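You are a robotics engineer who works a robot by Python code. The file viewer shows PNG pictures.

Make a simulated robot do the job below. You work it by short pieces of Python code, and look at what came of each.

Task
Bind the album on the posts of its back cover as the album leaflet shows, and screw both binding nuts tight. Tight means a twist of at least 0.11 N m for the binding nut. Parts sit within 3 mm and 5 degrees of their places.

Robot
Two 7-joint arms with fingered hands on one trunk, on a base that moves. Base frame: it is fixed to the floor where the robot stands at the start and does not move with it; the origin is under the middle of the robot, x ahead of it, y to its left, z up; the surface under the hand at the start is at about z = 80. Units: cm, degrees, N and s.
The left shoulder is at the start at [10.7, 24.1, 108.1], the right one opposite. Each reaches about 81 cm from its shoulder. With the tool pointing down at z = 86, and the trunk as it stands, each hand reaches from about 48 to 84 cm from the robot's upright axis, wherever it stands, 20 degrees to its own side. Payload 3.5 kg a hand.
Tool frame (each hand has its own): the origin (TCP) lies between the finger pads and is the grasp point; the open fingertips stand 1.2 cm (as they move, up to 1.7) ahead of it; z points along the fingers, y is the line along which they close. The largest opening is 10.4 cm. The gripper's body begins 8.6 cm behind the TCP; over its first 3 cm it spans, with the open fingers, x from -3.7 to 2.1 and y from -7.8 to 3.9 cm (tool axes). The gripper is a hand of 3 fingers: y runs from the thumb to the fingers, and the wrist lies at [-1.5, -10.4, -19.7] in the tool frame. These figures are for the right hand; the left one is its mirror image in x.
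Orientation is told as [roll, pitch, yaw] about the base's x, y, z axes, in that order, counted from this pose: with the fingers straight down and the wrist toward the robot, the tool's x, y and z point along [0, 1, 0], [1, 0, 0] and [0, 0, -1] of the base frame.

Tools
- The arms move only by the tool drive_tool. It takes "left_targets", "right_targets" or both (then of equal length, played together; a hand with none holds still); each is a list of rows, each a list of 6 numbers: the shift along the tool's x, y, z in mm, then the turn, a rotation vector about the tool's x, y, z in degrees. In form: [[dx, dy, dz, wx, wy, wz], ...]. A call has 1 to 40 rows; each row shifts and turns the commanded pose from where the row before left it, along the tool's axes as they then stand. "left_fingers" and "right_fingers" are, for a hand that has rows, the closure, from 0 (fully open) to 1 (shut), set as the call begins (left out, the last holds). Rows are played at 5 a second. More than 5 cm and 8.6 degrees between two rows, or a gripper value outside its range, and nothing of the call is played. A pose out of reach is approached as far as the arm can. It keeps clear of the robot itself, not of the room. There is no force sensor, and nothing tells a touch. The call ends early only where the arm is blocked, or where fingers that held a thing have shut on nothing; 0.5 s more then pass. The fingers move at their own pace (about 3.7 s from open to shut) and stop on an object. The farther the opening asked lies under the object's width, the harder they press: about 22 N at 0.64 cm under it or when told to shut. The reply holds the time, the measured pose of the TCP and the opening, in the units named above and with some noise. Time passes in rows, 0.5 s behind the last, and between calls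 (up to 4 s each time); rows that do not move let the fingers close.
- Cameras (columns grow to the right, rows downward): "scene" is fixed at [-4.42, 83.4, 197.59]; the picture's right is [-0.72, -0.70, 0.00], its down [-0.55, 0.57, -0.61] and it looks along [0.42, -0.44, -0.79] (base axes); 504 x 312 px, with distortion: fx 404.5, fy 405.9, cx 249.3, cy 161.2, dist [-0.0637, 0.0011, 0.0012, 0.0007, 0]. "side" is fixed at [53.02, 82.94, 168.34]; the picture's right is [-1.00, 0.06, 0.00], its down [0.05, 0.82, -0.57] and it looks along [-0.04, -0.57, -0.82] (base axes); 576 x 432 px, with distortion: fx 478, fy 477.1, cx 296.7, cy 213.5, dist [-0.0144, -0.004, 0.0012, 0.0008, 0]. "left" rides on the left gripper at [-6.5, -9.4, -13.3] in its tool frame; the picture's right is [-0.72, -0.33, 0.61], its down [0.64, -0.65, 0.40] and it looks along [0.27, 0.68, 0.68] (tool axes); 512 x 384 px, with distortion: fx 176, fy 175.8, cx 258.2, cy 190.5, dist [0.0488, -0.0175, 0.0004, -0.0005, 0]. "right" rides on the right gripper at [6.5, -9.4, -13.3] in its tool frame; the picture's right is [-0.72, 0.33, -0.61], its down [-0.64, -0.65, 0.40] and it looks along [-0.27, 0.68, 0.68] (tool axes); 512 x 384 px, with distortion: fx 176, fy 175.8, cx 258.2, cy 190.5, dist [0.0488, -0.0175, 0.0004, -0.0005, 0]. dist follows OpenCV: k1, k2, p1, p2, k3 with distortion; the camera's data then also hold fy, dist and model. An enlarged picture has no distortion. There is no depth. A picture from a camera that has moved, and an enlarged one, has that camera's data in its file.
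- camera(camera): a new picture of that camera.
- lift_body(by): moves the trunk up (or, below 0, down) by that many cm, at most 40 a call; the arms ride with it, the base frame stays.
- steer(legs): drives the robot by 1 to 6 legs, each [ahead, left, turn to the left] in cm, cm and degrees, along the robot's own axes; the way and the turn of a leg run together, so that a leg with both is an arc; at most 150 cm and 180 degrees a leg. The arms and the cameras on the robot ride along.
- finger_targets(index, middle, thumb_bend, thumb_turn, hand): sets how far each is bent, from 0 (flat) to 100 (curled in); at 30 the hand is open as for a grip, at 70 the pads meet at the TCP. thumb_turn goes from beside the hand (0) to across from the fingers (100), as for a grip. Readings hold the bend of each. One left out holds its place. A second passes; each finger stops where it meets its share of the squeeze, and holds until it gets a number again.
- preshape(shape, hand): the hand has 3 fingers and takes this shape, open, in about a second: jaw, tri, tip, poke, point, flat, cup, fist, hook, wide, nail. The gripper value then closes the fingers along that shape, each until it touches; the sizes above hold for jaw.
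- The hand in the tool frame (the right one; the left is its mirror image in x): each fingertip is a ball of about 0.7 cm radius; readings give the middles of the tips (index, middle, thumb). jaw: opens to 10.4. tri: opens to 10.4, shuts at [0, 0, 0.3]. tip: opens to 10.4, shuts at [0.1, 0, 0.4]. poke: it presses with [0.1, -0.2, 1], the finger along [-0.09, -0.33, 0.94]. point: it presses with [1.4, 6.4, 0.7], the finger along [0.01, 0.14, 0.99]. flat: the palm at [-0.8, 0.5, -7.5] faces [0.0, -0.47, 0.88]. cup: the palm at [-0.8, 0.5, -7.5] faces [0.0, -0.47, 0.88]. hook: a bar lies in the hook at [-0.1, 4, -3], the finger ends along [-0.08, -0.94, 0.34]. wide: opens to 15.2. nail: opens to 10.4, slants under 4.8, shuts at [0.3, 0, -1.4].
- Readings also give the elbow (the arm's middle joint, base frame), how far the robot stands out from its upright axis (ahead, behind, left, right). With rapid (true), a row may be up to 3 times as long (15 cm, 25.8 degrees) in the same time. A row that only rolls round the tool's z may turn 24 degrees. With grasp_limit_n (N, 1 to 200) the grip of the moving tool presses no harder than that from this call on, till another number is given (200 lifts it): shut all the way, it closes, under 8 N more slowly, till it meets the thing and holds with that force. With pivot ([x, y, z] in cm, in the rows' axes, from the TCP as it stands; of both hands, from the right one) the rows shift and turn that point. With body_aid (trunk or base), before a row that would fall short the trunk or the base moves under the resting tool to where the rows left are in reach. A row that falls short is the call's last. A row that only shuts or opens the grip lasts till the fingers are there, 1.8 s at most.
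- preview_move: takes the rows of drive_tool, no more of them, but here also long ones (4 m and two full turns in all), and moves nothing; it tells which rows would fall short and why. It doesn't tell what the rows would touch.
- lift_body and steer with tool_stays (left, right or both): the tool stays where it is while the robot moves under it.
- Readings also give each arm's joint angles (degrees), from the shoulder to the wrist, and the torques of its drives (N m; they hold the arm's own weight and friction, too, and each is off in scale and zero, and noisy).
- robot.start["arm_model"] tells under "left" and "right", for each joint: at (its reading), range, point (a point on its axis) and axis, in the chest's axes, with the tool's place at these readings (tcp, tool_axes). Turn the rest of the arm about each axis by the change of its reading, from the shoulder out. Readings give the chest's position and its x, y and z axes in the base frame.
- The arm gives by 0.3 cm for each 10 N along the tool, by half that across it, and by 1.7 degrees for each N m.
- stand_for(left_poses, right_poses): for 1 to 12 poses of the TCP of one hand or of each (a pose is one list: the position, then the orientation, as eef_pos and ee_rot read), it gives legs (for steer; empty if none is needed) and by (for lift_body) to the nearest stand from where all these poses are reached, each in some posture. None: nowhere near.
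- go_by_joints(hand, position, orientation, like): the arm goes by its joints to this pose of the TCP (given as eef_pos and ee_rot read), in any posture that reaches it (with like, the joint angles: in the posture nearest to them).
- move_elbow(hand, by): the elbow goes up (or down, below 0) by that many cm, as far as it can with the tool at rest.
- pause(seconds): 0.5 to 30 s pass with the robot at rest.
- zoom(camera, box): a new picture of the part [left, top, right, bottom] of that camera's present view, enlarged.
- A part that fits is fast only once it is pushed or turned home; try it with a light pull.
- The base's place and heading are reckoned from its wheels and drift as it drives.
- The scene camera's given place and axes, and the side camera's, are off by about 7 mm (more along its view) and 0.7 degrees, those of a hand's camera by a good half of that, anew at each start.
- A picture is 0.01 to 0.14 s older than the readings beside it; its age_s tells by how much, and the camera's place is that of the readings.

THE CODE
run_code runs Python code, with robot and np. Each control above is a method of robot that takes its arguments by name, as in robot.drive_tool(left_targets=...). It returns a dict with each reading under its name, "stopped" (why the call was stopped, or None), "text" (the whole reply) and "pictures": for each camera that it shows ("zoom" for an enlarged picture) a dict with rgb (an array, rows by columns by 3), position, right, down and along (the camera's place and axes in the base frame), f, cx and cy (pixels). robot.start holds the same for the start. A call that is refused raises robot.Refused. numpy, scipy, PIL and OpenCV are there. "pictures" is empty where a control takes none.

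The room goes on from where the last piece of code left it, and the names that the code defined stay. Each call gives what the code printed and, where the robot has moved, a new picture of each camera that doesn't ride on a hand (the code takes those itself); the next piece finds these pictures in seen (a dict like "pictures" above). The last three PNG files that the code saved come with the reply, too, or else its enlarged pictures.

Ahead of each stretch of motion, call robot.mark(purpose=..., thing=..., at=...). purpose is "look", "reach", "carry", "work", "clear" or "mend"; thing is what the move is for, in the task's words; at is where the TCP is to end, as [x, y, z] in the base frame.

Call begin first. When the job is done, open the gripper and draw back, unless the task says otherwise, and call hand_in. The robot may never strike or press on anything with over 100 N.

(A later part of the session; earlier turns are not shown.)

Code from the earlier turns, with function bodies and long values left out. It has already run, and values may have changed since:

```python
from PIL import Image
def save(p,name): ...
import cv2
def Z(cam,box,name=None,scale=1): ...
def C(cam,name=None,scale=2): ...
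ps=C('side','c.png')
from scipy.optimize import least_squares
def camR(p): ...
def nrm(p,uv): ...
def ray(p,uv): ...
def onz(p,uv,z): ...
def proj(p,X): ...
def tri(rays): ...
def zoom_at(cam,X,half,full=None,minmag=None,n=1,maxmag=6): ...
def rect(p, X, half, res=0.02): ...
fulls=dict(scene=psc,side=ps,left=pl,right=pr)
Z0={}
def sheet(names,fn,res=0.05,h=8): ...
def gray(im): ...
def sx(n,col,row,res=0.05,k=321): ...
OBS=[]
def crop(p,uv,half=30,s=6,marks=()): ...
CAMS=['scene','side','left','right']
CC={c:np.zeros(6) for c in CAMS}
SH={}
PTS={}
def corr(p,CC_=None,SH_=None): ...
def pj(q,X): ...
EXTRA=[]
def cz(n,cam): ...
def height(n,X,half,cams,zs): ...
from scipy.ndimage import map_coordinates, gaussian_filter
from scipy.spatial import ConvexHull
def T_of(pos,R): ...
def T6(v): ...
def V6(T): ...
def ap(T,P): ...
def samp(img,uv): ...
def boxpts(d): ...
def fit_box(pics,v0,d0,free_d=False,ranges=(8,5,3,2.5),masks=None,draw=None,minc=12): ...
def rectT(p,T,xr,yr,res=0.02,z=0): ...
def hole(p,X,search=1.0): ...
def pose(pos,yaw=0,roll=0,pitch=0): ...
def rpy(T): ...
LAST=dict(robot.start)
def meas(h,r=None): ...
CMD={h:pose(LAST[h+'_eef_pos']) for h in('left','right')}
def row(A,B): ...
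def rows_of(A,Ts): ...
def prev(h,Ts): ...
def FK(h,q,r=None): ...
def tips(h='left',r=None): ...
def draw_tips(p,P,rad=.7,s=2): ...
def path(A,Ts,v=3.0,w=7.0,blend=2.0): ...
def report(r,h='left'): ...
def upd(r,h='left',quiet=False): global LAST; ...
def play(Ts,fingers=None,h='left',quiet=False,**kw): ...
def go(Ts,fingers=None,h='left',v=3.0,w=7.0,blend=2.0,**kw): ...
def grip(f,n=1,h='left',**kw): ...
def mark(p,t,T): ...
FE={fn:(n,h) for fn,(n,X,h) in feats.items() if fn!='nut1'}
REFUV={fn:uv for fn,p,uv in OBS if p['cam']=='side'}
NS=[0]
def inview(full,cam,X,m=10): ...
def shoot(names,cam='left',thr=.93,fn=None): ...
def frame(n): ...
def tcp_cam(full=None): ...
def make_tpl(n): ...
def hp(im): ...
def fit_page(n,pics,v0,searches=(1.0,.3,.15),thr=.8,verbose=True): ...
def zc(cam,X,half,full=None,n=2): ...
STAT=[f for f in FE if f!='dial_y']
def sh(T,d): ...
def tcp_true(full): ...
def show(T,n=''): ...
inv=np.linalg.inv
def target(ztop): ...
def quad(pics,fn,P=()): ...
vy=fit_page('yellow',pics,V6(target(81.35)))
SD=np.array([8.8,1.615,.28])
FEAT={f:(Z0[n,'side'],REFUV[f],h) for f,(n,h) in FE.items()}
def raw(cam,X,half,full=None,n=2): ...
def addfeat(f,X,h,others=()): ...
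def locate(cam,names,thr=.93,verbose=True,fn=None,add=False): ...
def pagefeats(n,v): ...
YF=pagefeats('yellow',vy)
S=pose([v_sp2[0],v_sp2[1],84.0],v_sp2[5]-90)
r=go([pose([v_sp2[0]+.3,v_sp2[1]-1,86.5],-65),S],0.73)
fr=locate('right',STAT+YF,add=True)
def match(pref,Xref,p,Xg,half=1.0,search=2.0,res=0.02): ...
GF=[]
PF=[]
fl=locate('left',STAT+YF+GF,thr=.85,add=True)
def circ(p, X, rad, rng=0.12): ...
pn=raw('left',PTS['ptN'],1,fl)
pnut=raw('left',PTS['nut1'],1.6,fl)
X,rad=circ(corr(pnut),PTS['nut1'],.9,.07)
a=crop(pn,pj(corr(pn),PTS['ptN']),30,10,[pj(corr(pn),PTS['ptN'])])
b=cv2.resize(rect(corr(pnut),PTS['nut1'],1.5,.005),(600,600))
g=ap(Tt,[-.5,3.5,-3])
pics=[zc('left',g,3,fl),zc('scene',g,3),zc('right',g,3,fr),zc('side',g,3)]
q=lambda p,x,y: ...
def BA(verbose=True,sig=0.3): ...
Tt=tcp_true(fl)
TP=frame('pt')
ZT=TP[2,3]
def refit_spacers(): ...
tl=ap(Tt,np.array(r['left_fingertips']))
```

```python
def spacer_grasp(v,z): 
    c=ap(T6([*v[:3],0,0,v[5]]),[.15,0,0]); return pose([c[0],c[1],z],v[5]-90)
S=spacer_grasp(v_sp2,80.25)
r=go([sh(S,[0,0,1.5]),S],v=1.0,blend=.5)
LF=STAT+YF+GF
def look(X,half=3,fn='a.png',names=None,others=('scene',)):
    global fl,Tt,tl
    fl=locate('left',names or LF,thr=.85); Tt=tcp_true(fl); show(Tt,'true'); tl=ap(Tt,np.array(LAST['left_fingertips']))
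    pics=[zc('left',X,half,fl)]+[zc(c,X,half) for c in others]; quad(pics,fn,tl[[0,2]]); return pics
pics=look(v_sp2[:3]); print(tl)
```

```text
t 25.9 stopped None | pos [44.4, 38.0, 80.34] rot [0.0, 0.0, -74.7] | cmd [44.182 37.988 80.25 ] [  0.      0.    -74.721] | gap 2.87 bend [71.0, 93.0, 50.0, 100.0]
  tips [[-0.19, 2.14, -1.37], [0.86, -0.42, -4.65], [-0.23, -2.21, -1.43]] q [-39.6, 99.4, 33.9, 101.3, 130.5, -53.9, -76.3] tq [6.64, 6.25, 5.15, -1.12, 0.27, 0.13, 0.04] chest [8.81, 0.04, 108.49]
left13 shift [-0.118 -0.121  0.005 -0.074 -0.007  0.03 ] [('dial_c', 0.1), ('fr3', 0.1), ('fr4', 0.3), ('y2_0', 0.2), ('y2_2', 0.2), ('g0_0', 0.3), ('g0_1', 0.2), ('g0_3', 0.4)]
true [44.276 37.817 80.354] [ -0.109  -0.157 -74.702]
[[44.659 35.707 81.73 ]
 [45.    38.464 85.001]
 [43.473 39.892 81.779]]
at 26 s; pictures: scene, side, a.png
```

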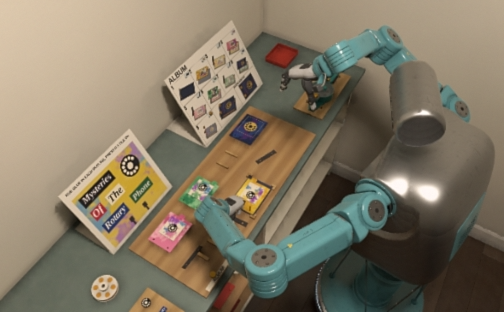

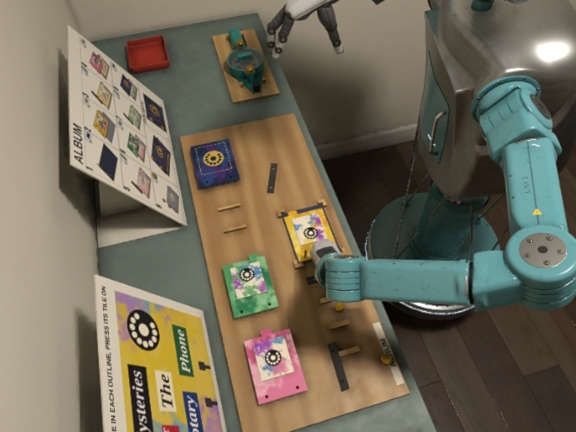

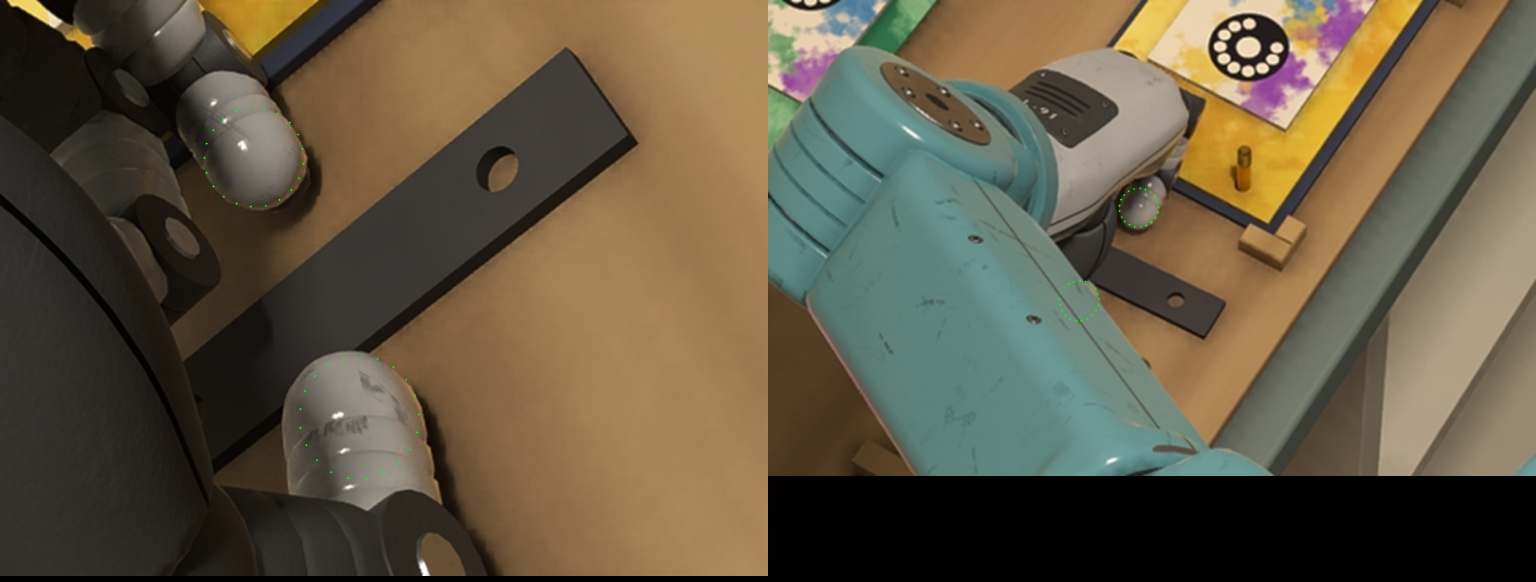

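```python
S=sh(S,[0,0,-.05])
r=play([S,S,S],1,grasp_limit_n=5)
pics=look(v_sp2[:3]); print(tl)
```

```text
t 27.8 stopped None | pos [44.2, 37.91, 80.36] rot [0.0, 0.0, -74.7] | cmd [44.182 37.988 80.2  ] [  0.      0.    -74.721] | gap 1.04 bend [74.0, 98.0, 50.0, 100.0]
  tips [[-0.3, 1.27, -1.27], [0.9, -0.36, -5.39], [-0.31, -1.5, -1.48]] q [-39.6, 99.3, 33.8, 101.5, 130.3, -53.8, -76.1] tq [7.15, 5.48, 5.5, -0.65, 0.45, 0.14, 0.03] chest [8.8, 0.05, 108.49]
left14 shift [-0.062  0.027 -0.039 -0.036 -0.018  0.122] [('dial_c', 0.2), ('fr4', 0.3), ('y2_0', 0.2), ('y2_2', 0.2), ('g0_0', 0.2), ('g0_1', 0.1), ('g0_3', 0.3)]
true [44.21  37.772 80.307] [ -0.084  -0.142 -74.692]
[[44.257 36.471 81.58 ]
 [44.987 38.371 85.694]
 [43.516 39.141 81.783]]
at 28 s; pictures: scene, side, a.png
```

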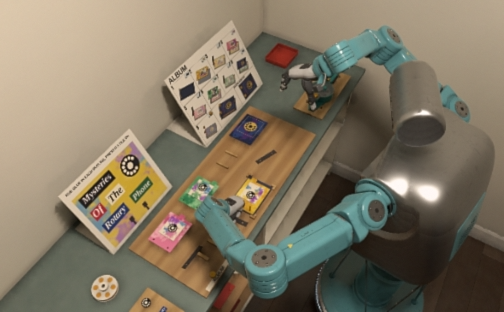

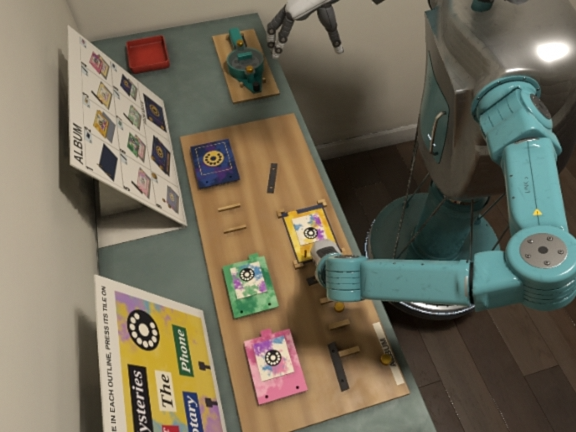

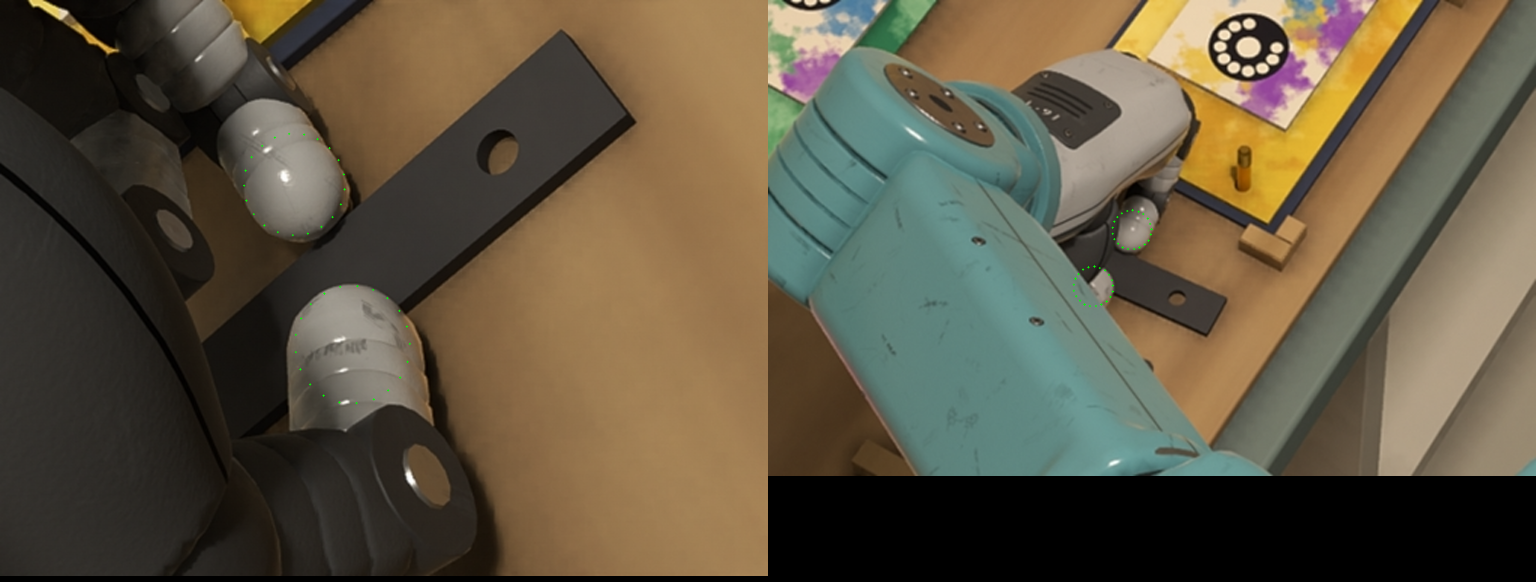

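```python
mark('carry','spacer',pose([TP[0,3],TP[1,3],81]))
r=play([sh(S,[0,0,z]) for z in(.6,1.4,2.2,3.0,3.6)])
pics=look(v_sp2[:3]+[0,0,3.5],5,others=('scene','side')); print(tl)
```

```text
t 29.3 stopped None | pos [44.35, 37.93, 83.87] rot [0.0, -0.1, -74.7] | cmd [44.182 37.988 83.8  ] [  0.      0.    -74.721] | gap 0.99 bend [74.0, 100.0, 50.0, 100.0]
  tips [[-0.3, 1.27, -1.27], [0.87, -0.32, -5.76], [-0.25, -1.44, -1.36]] q [-33.5, 97.0, 35.3, 102.8, 127.8, -60.0, -71.1] tq [6.98, 7.26, 6.19, -0.95, 0.57, 0.02, 0.01] chest [8.82, 0.05, 108.48]
left15 shift [-0.026 -0.122 -0.08  -0.06   0.08   0.021] [('fr3', 0.0), ('dial_g', 0.4), ('y2_0', 0.3), ('y2_2', 0.1), ('y2_3', 0.2), ('y2_4', 0.4), ('g0_0', 0.3), ('g0_1', 0.3), ('g0_3', 0.1)]
true [44.203 37.878 83.785] [ -0.088  -0.154 -74.687]
[[44.25  36.577 85.059]
 [44.962 38.433 89.543]
 [43.583 39.205 85.142]]
at 29 s; pictures: scene, side, a.png
```

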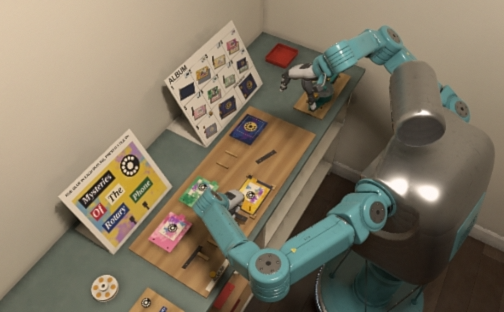

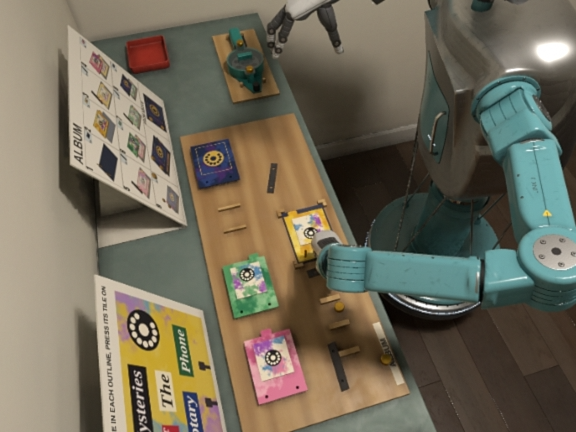

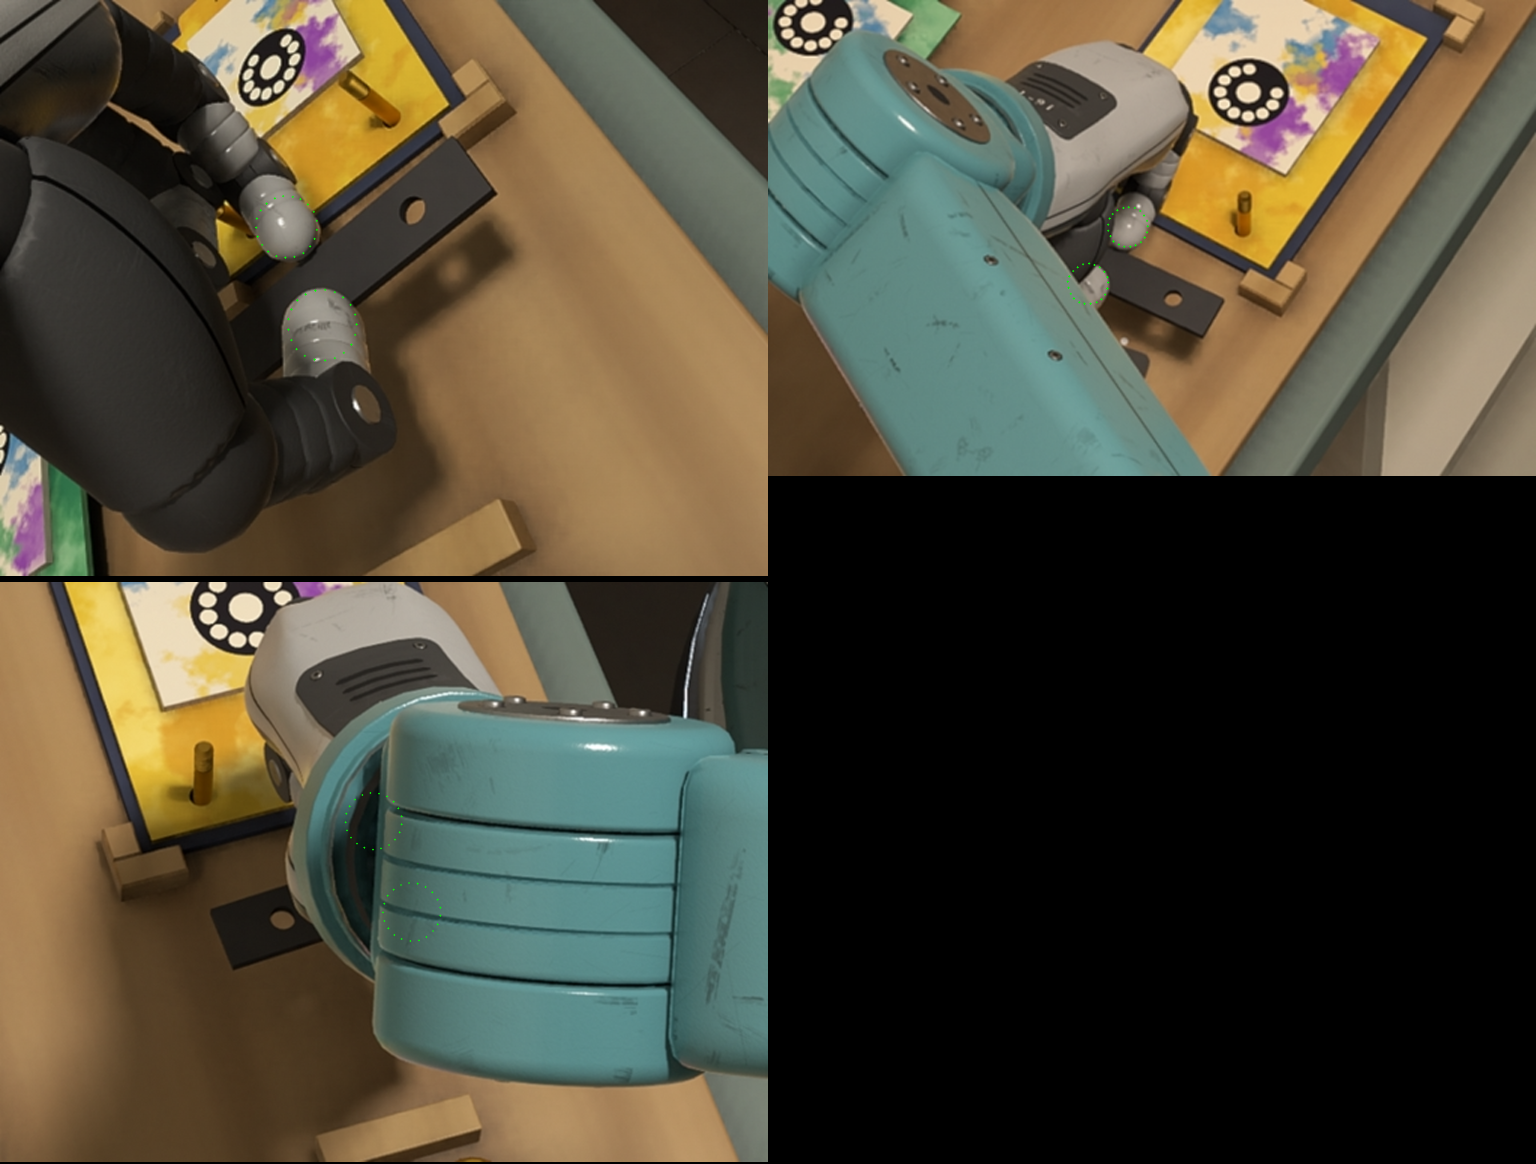

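```python
def fit_sp(pics,v0,xr,ranges=(.3,.2,.12,.07,.05),draw='a.png',prior=(1,1,1,10,10,10),verbose=True):
    v=np.array(v0,float); B=boxpts(SD); ims=[p['rgb'].astype(float) for p in pics]; RH=.302
    for rgc in ranges:
        data=[]; T=T6(v)
        for k,(p,im) in enumerate(zip(pics,ims)):
            sc=p['f']/np.linalg.norm(v[:3]-p['position']); rg=max(rgc*sc,2.5)
            uv=pj(p,ap(T,B)); h=ConvexHull(uv).vertices; cand=[]
            for i,j in zip(h,np.roll(h,-1)):
                L=np.linalg.norm(B[j]-B[i])
                if L<1: continue
                for t in np.linspace(.15/L,1-.15/L,int(L/.12)): cand.append((B[i]+t*(B[j]-B[i]),(B[j]-B[i])/L,None))
            o=ap(inv(T),p['position'])
            for sg in(-1,1):
                c=np.array([sg*2.8,0,0]); d=o-c; shf=d[:2]/d[2]*SD[2]
                for a in np.arange(0,6.28,.2):
                    e=np.array([np.cos(a),np.sin(a),0]); tg=np.array([-e[1],e[0],0])
                    if np.linalg.norm(RH*e[:2]-shf)<RH-.04: cand.append((c+RH*e,tg,c))
                    if np.linalg.norm(RH*e[:2]+shf)<RH-.04: cand.append((c+RH*e-[0,0,SD[2]],tg,c-[0,0,SD[2]]))
            for X,tg,c in cand:
                if not any(a<X[0]<b for a,b in xr[k]): continue
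                q=pj(p,ap(T,X)); e=pj(p,ap(T,X+.01*tg))-q; n=np.array([e[1],-e[0]])/np.linalg.norm(e); r_=rg
                if c is not None:
                    if n@(pj(p,ap(T,c))-q)<0: n=-n
                    if rgc>.15: continue
                if not(r_<q[0]<im.shape[1]-r_ and r_<q[1]<im.shape[0]-r_): continue
                s=np.arange(-r_-.75,r_+.76,.25); pr_=samp(im,q+s[:,None]*n); lum=pr_[:,0]+.5*pr_[:,1]; g=lum[6:]-lum[:-6]; m=np.argmax(g)
                if g[m]<7 or m==0 or m==len(g)-1: continue
                w=np.clip(g-0.6*g[m],0,None)*(abs(np.arange(len(g))-m)<8); Q=q+n*(w@s[3:-3]/w.sum())
                a,b=samp(im,np.array([Q-2.5*n,Q+2.5*n]))
                if np.ptp(a)>22 or np.ptp(b)<18: continue
                data.append((k,X,n,Q))
        K=np.array([d[0] for d in data]);X=np.array([d[1] for d in data]);N=np.array([d[2] for d in data]);Q=np.array([d[3] for d in data])
        def res(x):
            W=ap(T6(x),X); U=np.zeros((len(X),2))
            for k,p in enumerate(pics): U[K==k]=pj(p,W[K==k])
            return np.r_[((U-Q)*N).sum(1),(x-v0)/np.array(prior)*.3]
        s=least_squares(res,v,loss='cauchy',f_scale=.5 if rgc<.15 else 2); v=s.x
    if verbose: print('spacer',v,'n',[int((K==k).sum()) for k in range(len(pics))],'res',[float(np.median(abs(s.fun[:-6][K==k])).round(2)) for k in range(len(pics)) if (K==k).any()],'sd',.3*np.sqrt(np.diag(np.linalg.pinv(s.jac.T@s.jac))))
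    if draw:
        out=[]
        for k,p in enumerate(pics):
            uv=pj(p,ap(T6(v),B)); c=uv.mean(0); hf=np.abs(uv-c).max()*1.2; sc=350/hf
            im=cv2.warpAffine(p['rgb'].astype(np.uint8),np.array([[1/sc,0,c[0]-hf],[0,1/sc,c[1]-hf]]),(700,700),flags=cv2.INTER_CUBIC|cv2.WARP_INVERSE_MAP)
            f=lambda q:tuple(int(round(a)) for a in (q-c+hf)*sc)
            for q in uv: cv2.circle(im,f(q),2,(255,0,0),-1)
            for q in Q[K==k]: cv2.circle(im,f(q),1,(0,255,0),-1)
            for sg in(-1,1):
                for a in np.arange(0,6.28,.5): cv2.circle(im,f(pj(p,ap(T6(v),[sg*2.8+.3*np.cos(a),.3*np.sin(a),0]))),1,(0,255,255),-1)
            for n_ in('ptF','ptN'): cv2.drawMarker(im,f(pj(p,PTS[n_])),(255,0,255),cv2.MARKER_CROSS,7,1)
            out.append(im)
        if len(out)%2: out.append(out[0]*0)
        Image.fromarray(np.vstack([np.hstack(out[i:i+2]) for i in range(0,len(out),2)])).save(draw)
    return v
XR=[[(-5,-.8)],[(-5,-1.0)],[(2.3,5)]]
vs=fit_sp(pics,v_sp2+[0,-.05,3.5,0,0,2],XR)
```

```text
spacer [43.997 38.091 84.583 -2.991  0.584 15.662] n [92, 91, 66] res [0.11, 0.16, 0.12] sd [0.003 0.004 0.008 0.201 0.225 0.123]
at 29 s; pictures: a.png
```

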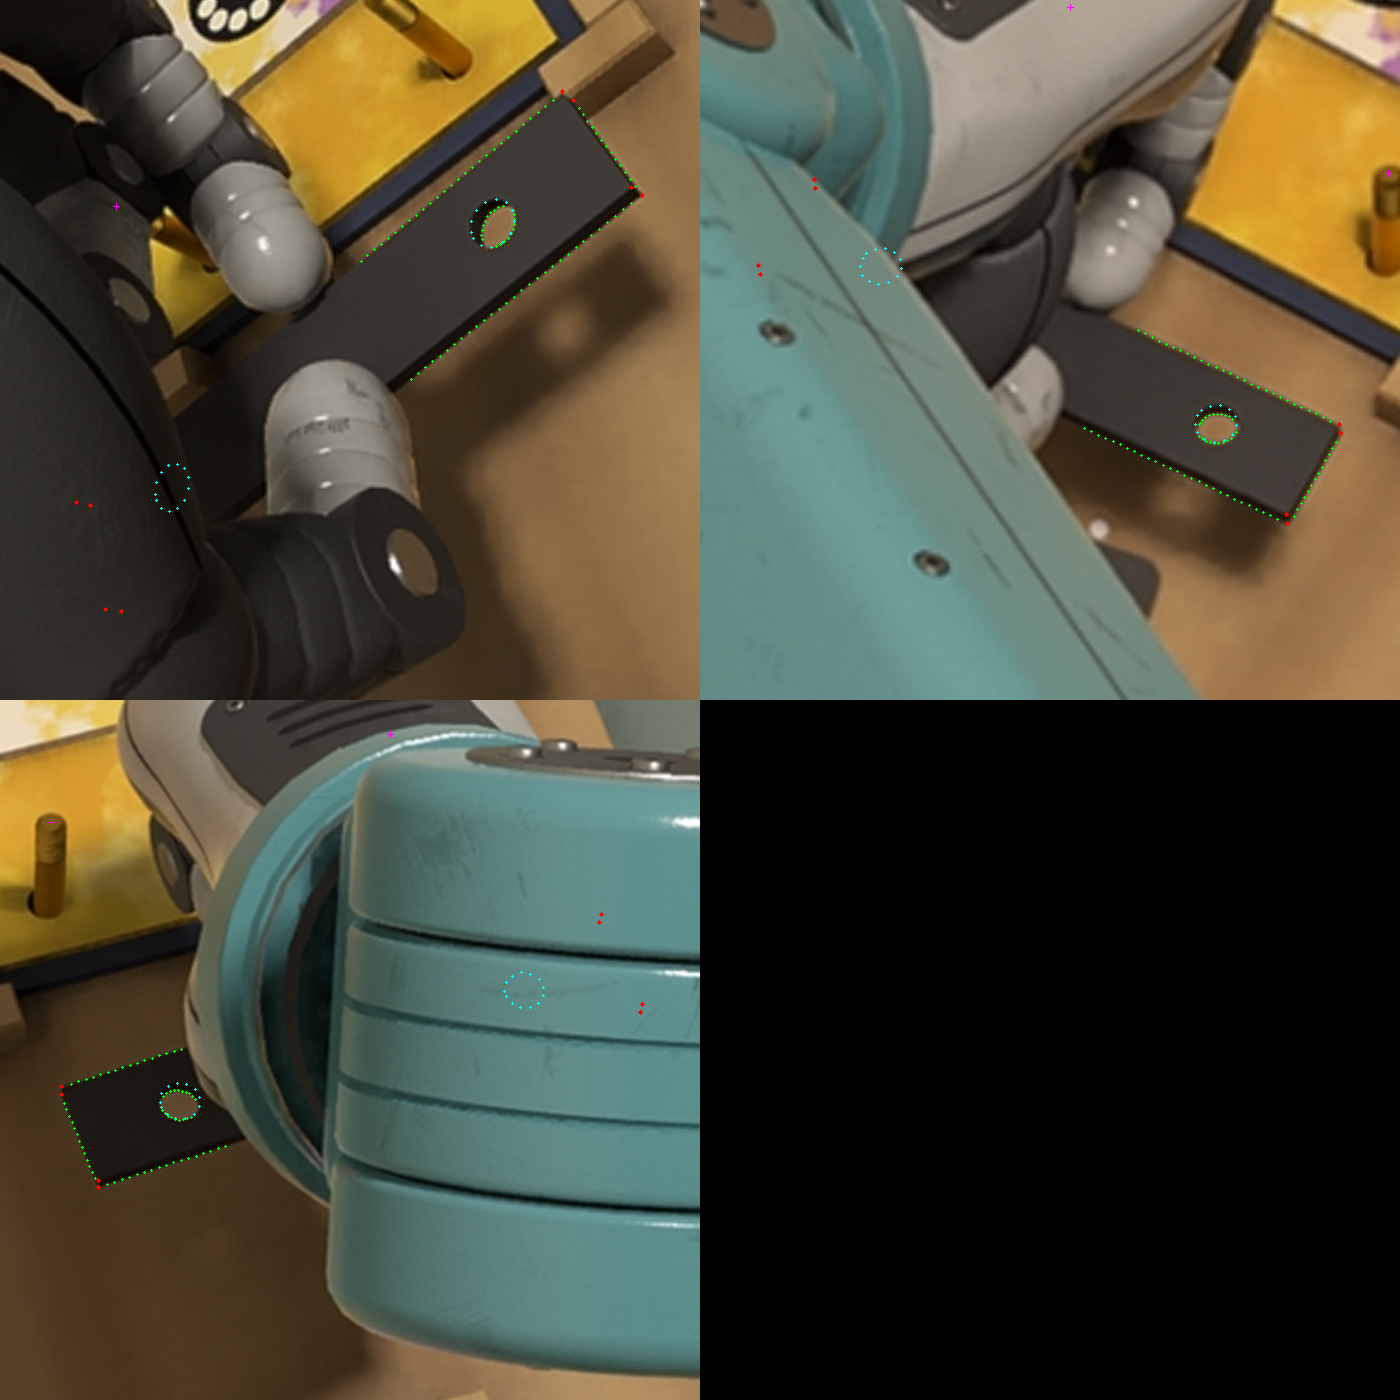

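```python
def tgt(z,roll=0): v=V6(TP); v[2]=z; v[3]=roll; return T6(v)
H=inv(T6(vs))@CMD['left']; ro=-2
r=go([tgt(ZT+.8,ro)@H,tgt(ZT+.6,ro)@H],v=1.5,blend=.3)
pics=look(tgt(ZT+.6)[:3,3],4,others=('scene','side')); fr=locate('right',LF,thr=.85,verbose=False); pics.append(zc('right',tgt(ZT+.6)[:3,3],5,fr))
vs=fit_sp(pics,V6(tgt(ZT+.6,ro)),XR+[[(-5,-2),(3,5)]]); print(V6(tgt(ZT+.6,ro)))
```

```text
t 31.0 stopped None | pos [45.73, 32.6, 83.51] rot [0.7, 1.0, -77.4] | cmd [45.674 32.726 83.625] [  0.578   0.995 -77.588] | gap 0.99 bend [74.0, 100.0, 50.0, 100.0]
  tips [[-0.3, 1.27, -1.27], [0.87, -0.32, -5.76], [-0.25, -1.44, -1.36]] q [-39.9, 105.8, 38.6, 107.1, 128.6, -51.4, -66.9] tq [8.66, 4.75, 5.85, -1.22, 0.52, 0.08, -0.01] chest [8.84, -0.0, 108.65]
left16 shift [-0.1   -0.07  -0.01  -0.118  0.02   0.044] [('dial_g', 0.4), ('y2_2', 0.4), ('y2_3', 0.3), ('g0_0', 0.2), ('g0_1', 0.3), ('g0_2', 0.0)]
true [45.672 32.505 83.613] [  0.738   0.765 -77.579]
spacer [45.48  32.71  84.419 -2.679 -1.358 13.226] n [92, 88, 59, 68] res [0.07, 0.12, 0.14, 0.15] sd [0.001 0.003 0.005 0.159 0.1   0.058]
[45.489 32.823 84.41  -2.     0.    12.795]
at 31 s; pictures: scene, side, a.png
```

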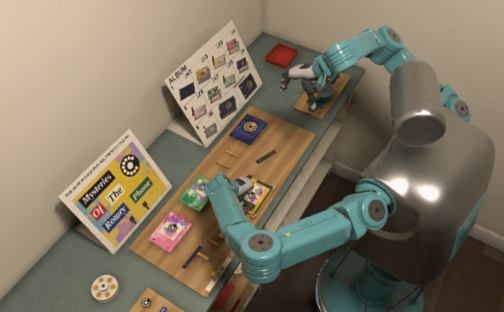

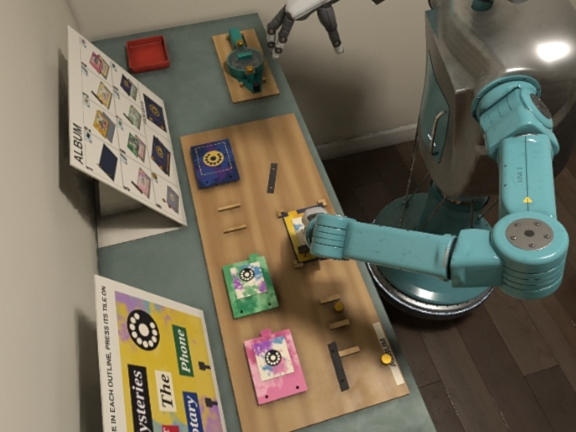

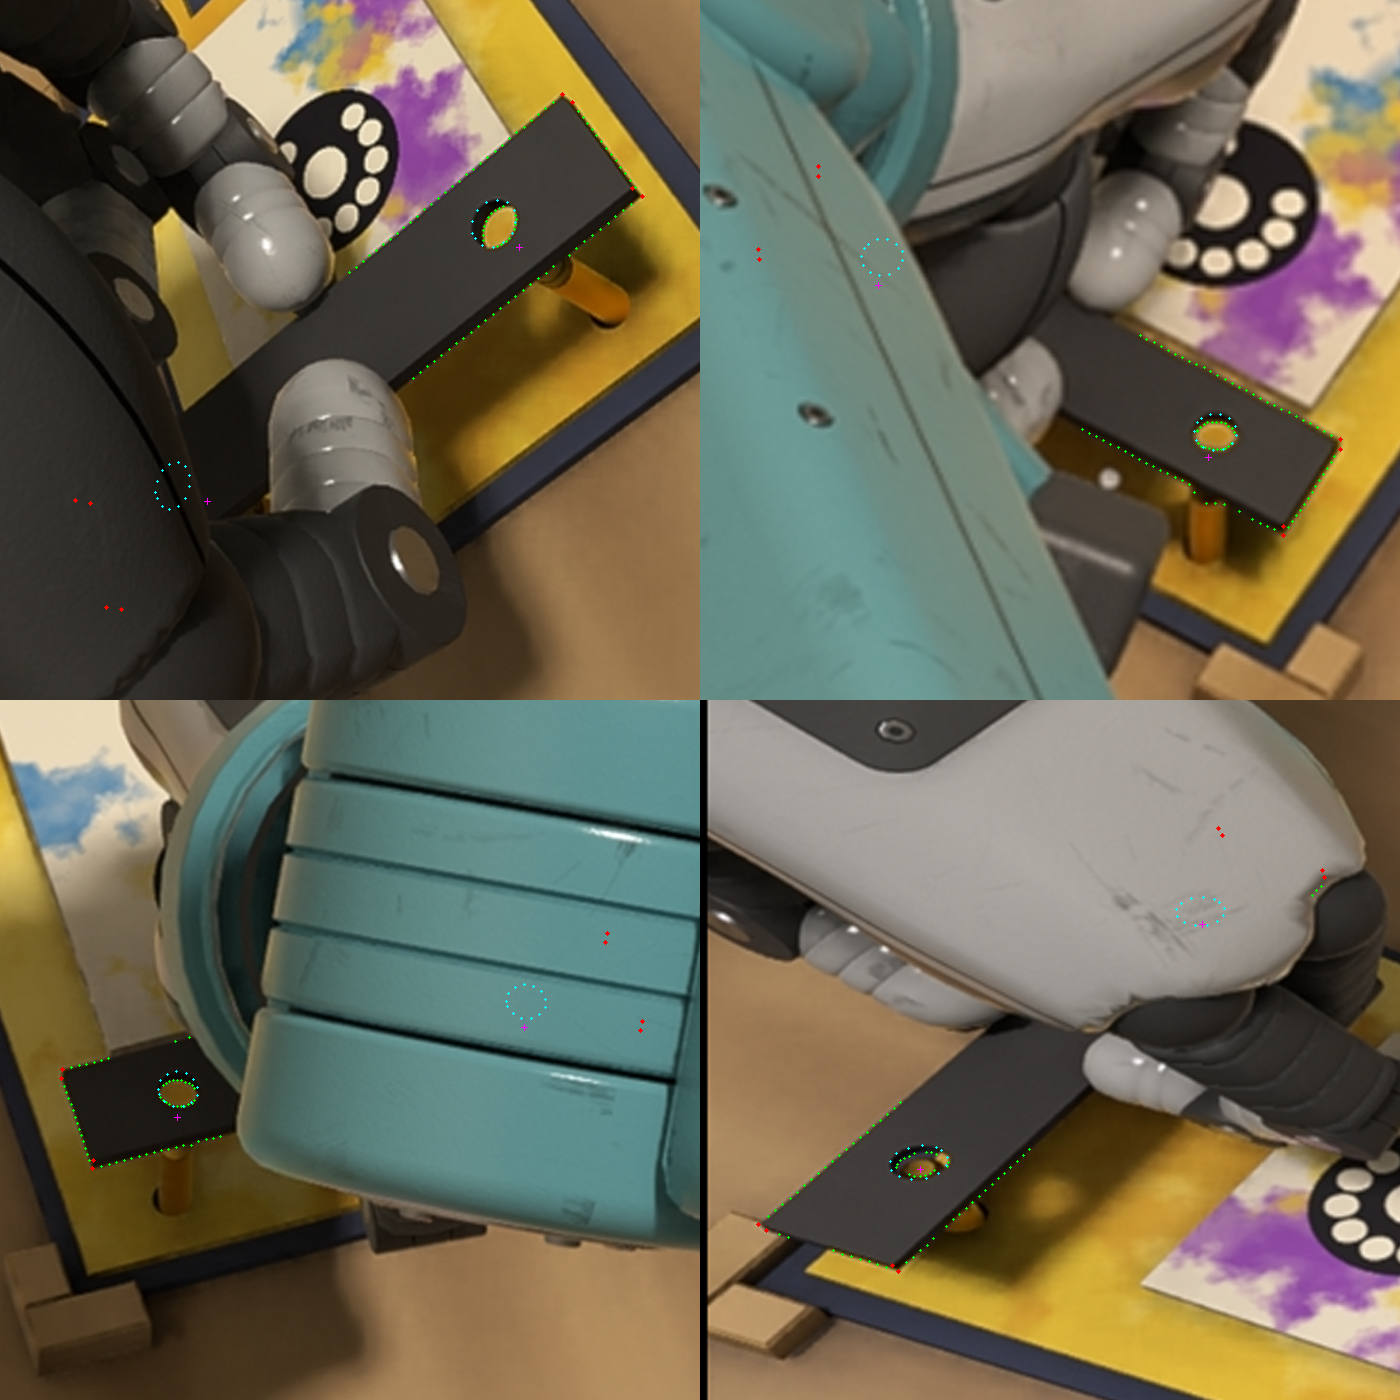

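```python
v_=vs.copy(); v_[4]*=.6; v_[5]=13.1
H=inv(T6(v_))@CMD['left']; ro=-2.5
r=play([tgt(ZT+z,ro)@H for z in(.5,.4,.28,.15,0,-.2)])
X=tgt(ZT-.2)[:3,3]
pics=look(X,4,others=('scene','side')); fr=locate('right',LF,thr=.85,verbose=False); pics.append(zc('right',X,5,fr))
XR4=XR+[[(-5,-2)]]
vs=fit_sp(pics,V6(tgt(ZT-.2,ro)),XR4); print(V6(tgt(ZT-.2,ro)))
```

```text
t 32.5 stopped None | pos [45.74, 32.67, 82.93] rot [-0.4, 1.2, -77.9] | cmd [45.671 32.837 82.814] [ -0.239   1.164 -77.907] | gap 0.99 bend [74.0, 100.0, 50.0, 100.0]
  tips [[-0.3, 1.27, -1.27], [0.87, -0.32, -5.76], [-0.25, -1.44, -1.36]] q [-41.7, 106.9, 38.6, 105.5, 130.2, -51.5, -68.6] tq [8.58, 5.35, 6.01, -1.09, 0.47, 0.16, 0.05] chest [8.84, 0.01, 108.65]
left18 shift [-0.166  0.058 -0.038 -0.116 -0.011  0.039] [('fr3', 0.0), ('dial_g', 0.4), ('y2_2', 0.6), ('y2_3', 0.4), ('g0_0', 0.4), ('g0_1', 0.3), ('g0_2', 0.3)]
true [45.654 32.658 82.857] [ -0.423   1.078 -78.008]
spacer [45.48  32.88  83.678 -2.051 -0.233 12.932] n [83, 88, 59, 54] res [0.09, 0.17, 0.17, 0.17] sd [0.002 0.004 0.007 0.166 0.126 0.071]
[45.489 32.823 83.61  -2.5    0.    12.795]
at 33 s; pictures: scene, side, a.png
```

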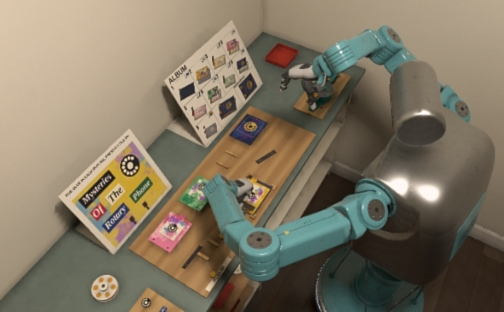

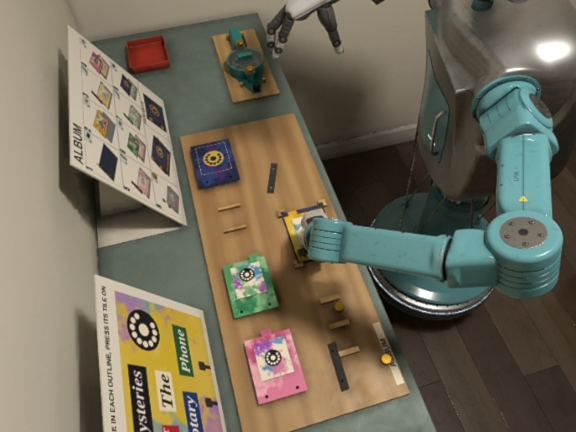

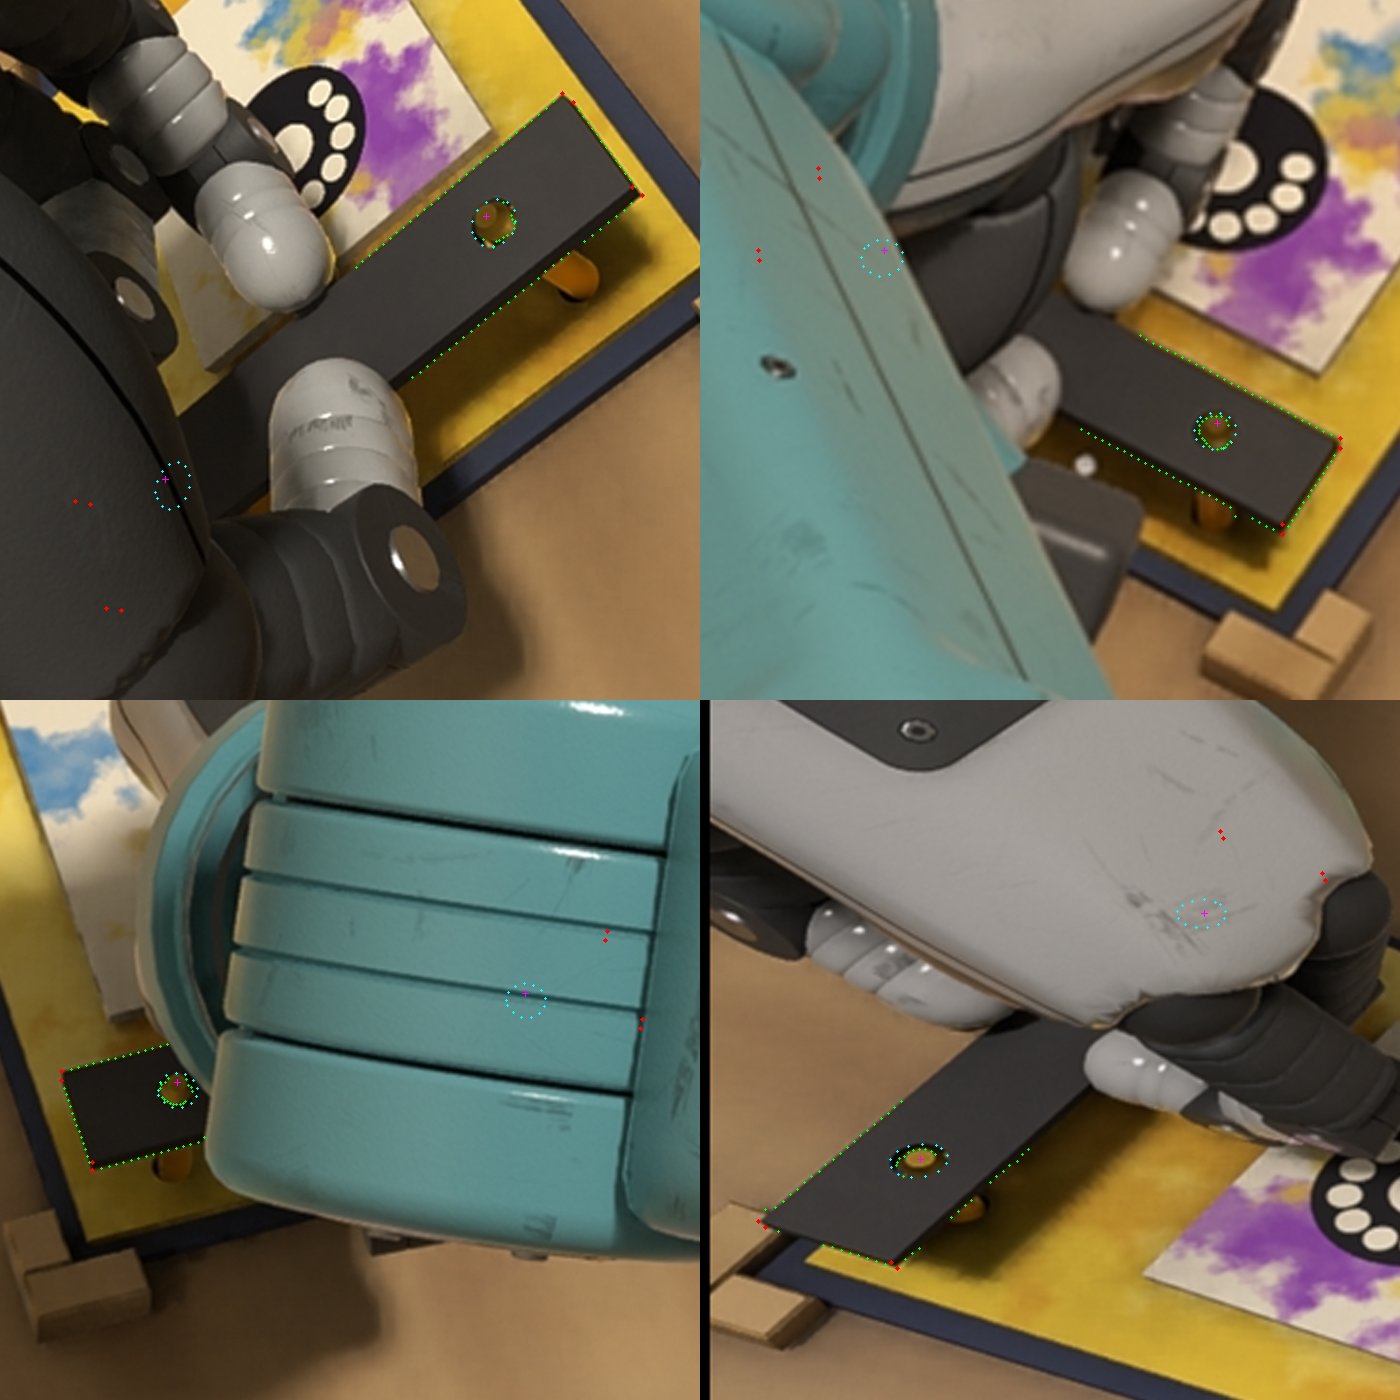

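```python
E=sh(CMD['left'],[.01,-.05,81.85-83.68])
r=go([sh(E,[0,0,1.6]),E],v=.6,blend=.1)
mark('clear','spacer',sh(E,[0,0,6]))
r=grip(.73,1,quiet=True)
r=go(pose(E[:3,3]+[0,0,5.5],-77.5),v=2)
X=tgt(81.65)[:3,3]
pics=look(X,4,others=('scene','side')); fr=locate('right',LF,thr=.85,verbose=False); pics.append(zc('right',X,5,fr))
vs=fit_sp(pics,V6(tgt(81.65)),XR4)
```

```text
t 34.0 stopped None | pos [45.69, 32.76, 81.01] rot [-0.4, 1.2, -77.9] | cmd [45.681 32.787 80.984] [ -0.239   1.164 -77.907] | gap 0.88 bend [73.0, 100.0, 50.0, 100.0]
  tips [[-0.32, 1.16, -1.17], [0.87, -0.32, -5.76], [-0.18, -1.41, -1.47]] q [-44.8, 107.8, 38.3, 104.7, 130.9, -48.8, -70.9] tq [8.51, 4.7, 5.84, -0.79, 0.45, 0.2, 0.03] chest [8.84, 0.01, 108.65]
t 36.8 stopped None | pos [45.83, 32.73, 86.48] rot [0.0, -0.1, -77.5] | cmd [45.681 32.787 86.484] [  0.    0.  -77.5] | gap 2.83 bend [71.0, 93.0, 50.0, 100.0]
  tips [[-0.2, 2.21, -1.41], [0.92, -0.39, -4.73], [-0.18, -2.27, -1.5]] q [-36.1, 104.7, 39.7, 106.6, 130.3, -56.3, -65.5] tq [8.78, 5.84, 6.47, -0.72, 0.49, 0.27, -0.01] chest [8.85, 0.01, 108.65]
left20 shift [-0.119 -0.106 -0.087  0.059  0.004  0.027] [('dial_g', 0.2), ('y2_0', 0.2), ('y2_2', 0.1), ('y2_3', 0.3), ('y2_4', 0.4), ('g0_0', 0.1), ('g0_1', 0.1), ('g0_2', 0.2)]
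true [45.666 32.63  86.429] [  0.021  -0.198 -77.525]
spacer [45.522 32.802 81.641  2.092 -0.108 12.623] n [57, 52, 37, 24] res [0.09, 0.22, 0.07, 0.13] sd [0.005 0.007 0.012 0.2   0.214 0.115]
at 37 s; pictures: scene, side, a.png
```

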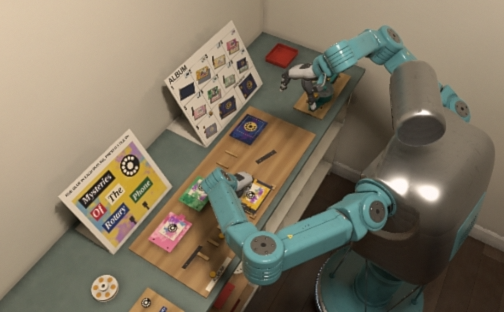

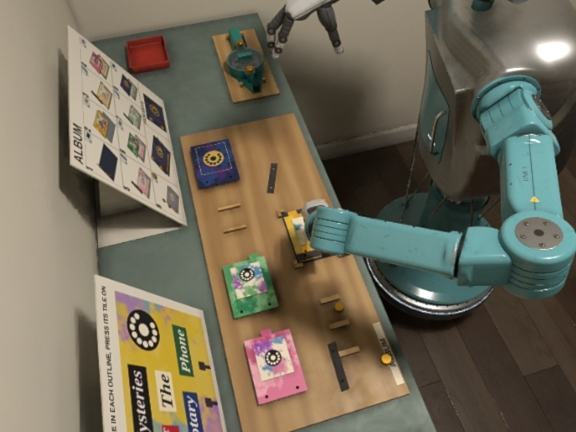

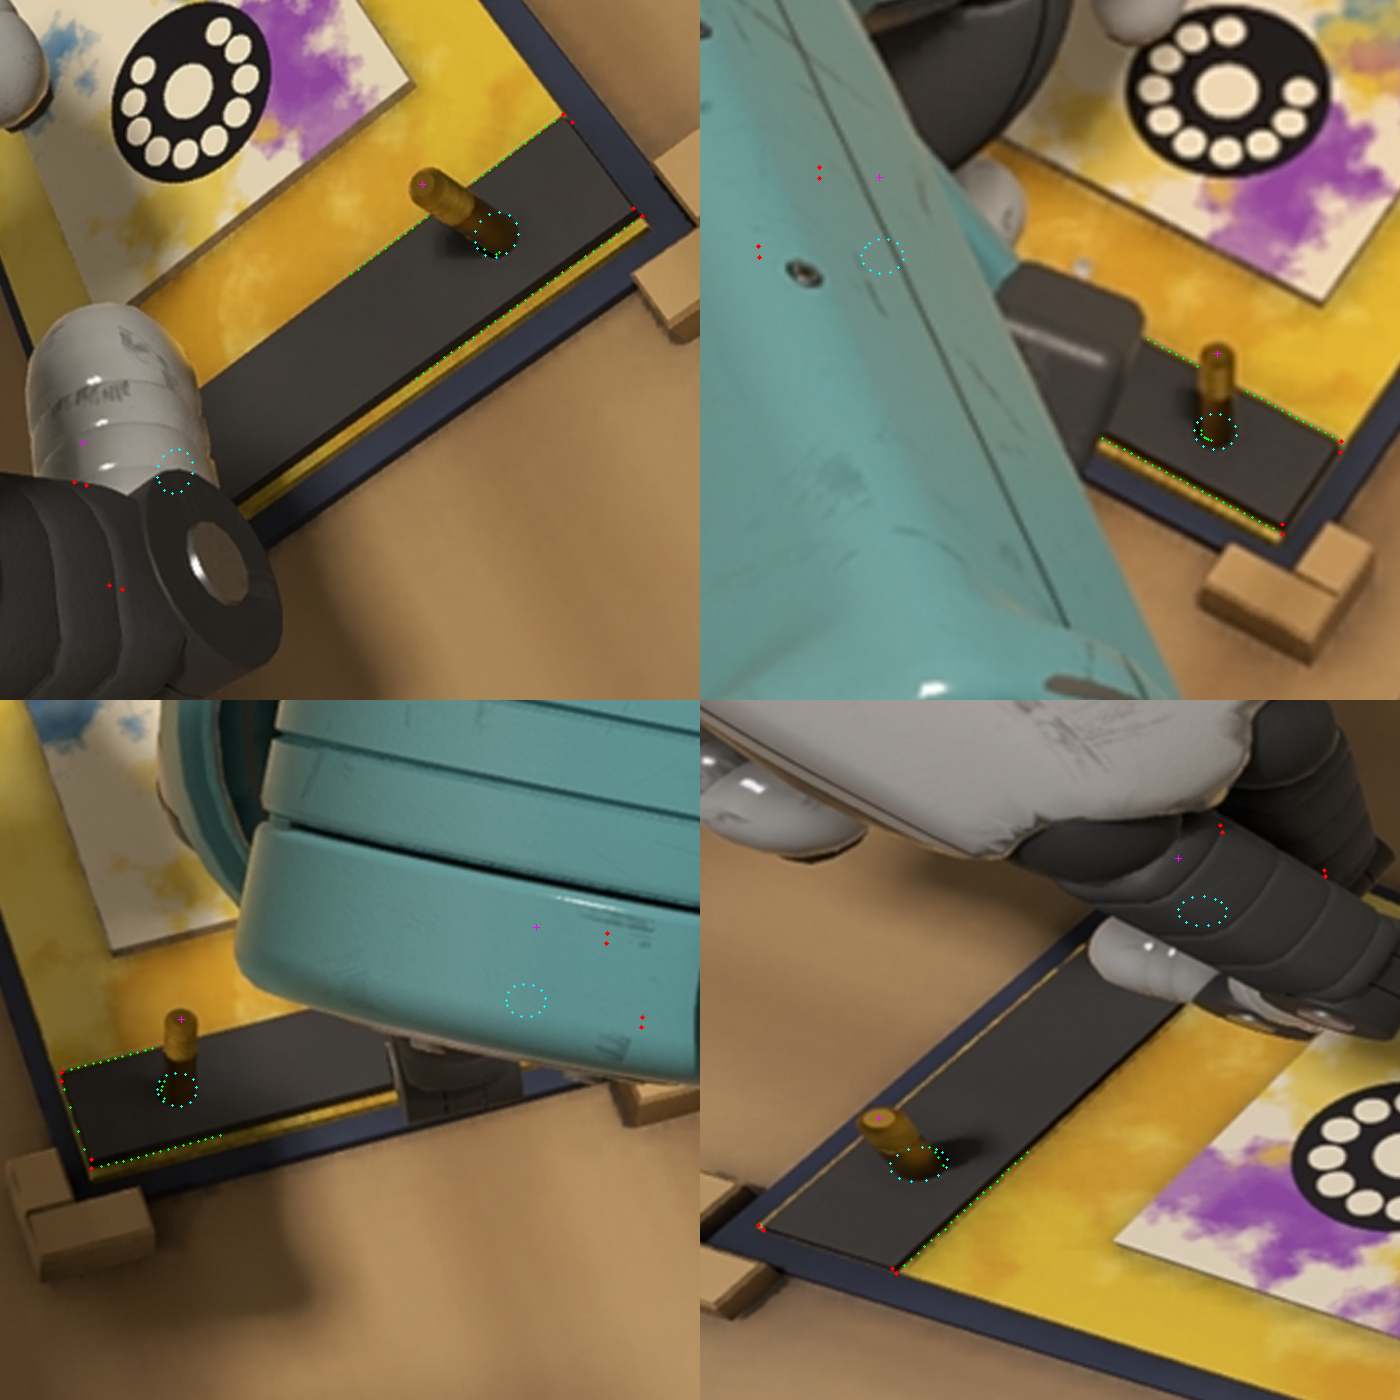

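```python
CMD['left'][:3,3]+=[.02,-.09,0]
def page_grasp(T,d=5.3): 
    g=ap(T,[0,-d,0]); return pose([g[0],g[1],PTS['lab'][2]+1.10],V6(T)[5],0,-.7)
Tp=frame('pink'); G=page_grasp(Tp); show(G)
print('poster corner',onz(corr({**ps,'cam':'side'}),(405/2,620/2),80),onz(corr({**ps,'cam':'side'}),(452/2,860/2),80))
mark('reach','pink page',G)
r=upd(robot.preshape(shape='jaw',hand='left'),quiet=True)
r=go([sh(G,[-.3,-.5,5.5]),sh(G,[0,0,2])],0.0,w=8)
g=G[:3,3]
fl=locate('left',LF+PF,thr=.85,add=True); Tt=tcp_true(fl); show(Tt,'true')
tl=ap(Tt,np.array(r['left_fingertips'])); print(ap(inv(Tp),tl))
quad([zc('side',g,7),zc('left',g,6,fl)],'a.png',tl)
```

```text
[55.524 55.48  81.937] [ 0.    -0.7   12.686]
poster corner [69.333 43.511 80.   ] [64.29  65.915 80.   ]
t 41.2 stopped None | pos [55.52, 55.45, 83.94] rot [-0.1, -0.8, 12.7] | cmd [55.524 55.48  83.937] [ 0.    -0.7   12.686] | gap 10.31 bend [33.0, 30.0, 30.0, 97.0]
  tips [[-0.63, 5.37, 0.32], [1.09, 5.92, 0.39], [0.01, -6.04, 0.18]] q [-34.1, 101.5, 31.3, 87.1, 83.0, -37.4, 25.5] tq [8.14, 7.37, 6.37, -1.58, -0.14, 0.65, -0.01] chest [8.85, 0.01, 108.64]
left22 shift [ 0.018 -0.026  0.107 -0.03   0.018  0.01 ] [('dial_g', 0.4), ('dial_p', 0.3), ('g0_0', 0.2), ('g0_1', 0.1), ('g0_3', 0.4), ('p0_0', 0.2), ('p0_2', 0.7)]
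true [55.604 55.52  83.922] [-0.182 -0.78  12.542]
[[ 5.46  -5.924  1.86 ]
 [ 6.015 -4.205  1.792]
 [-5.95  -5.255  1.843]]
at 41 s; pictures: scene, side, a.png
```

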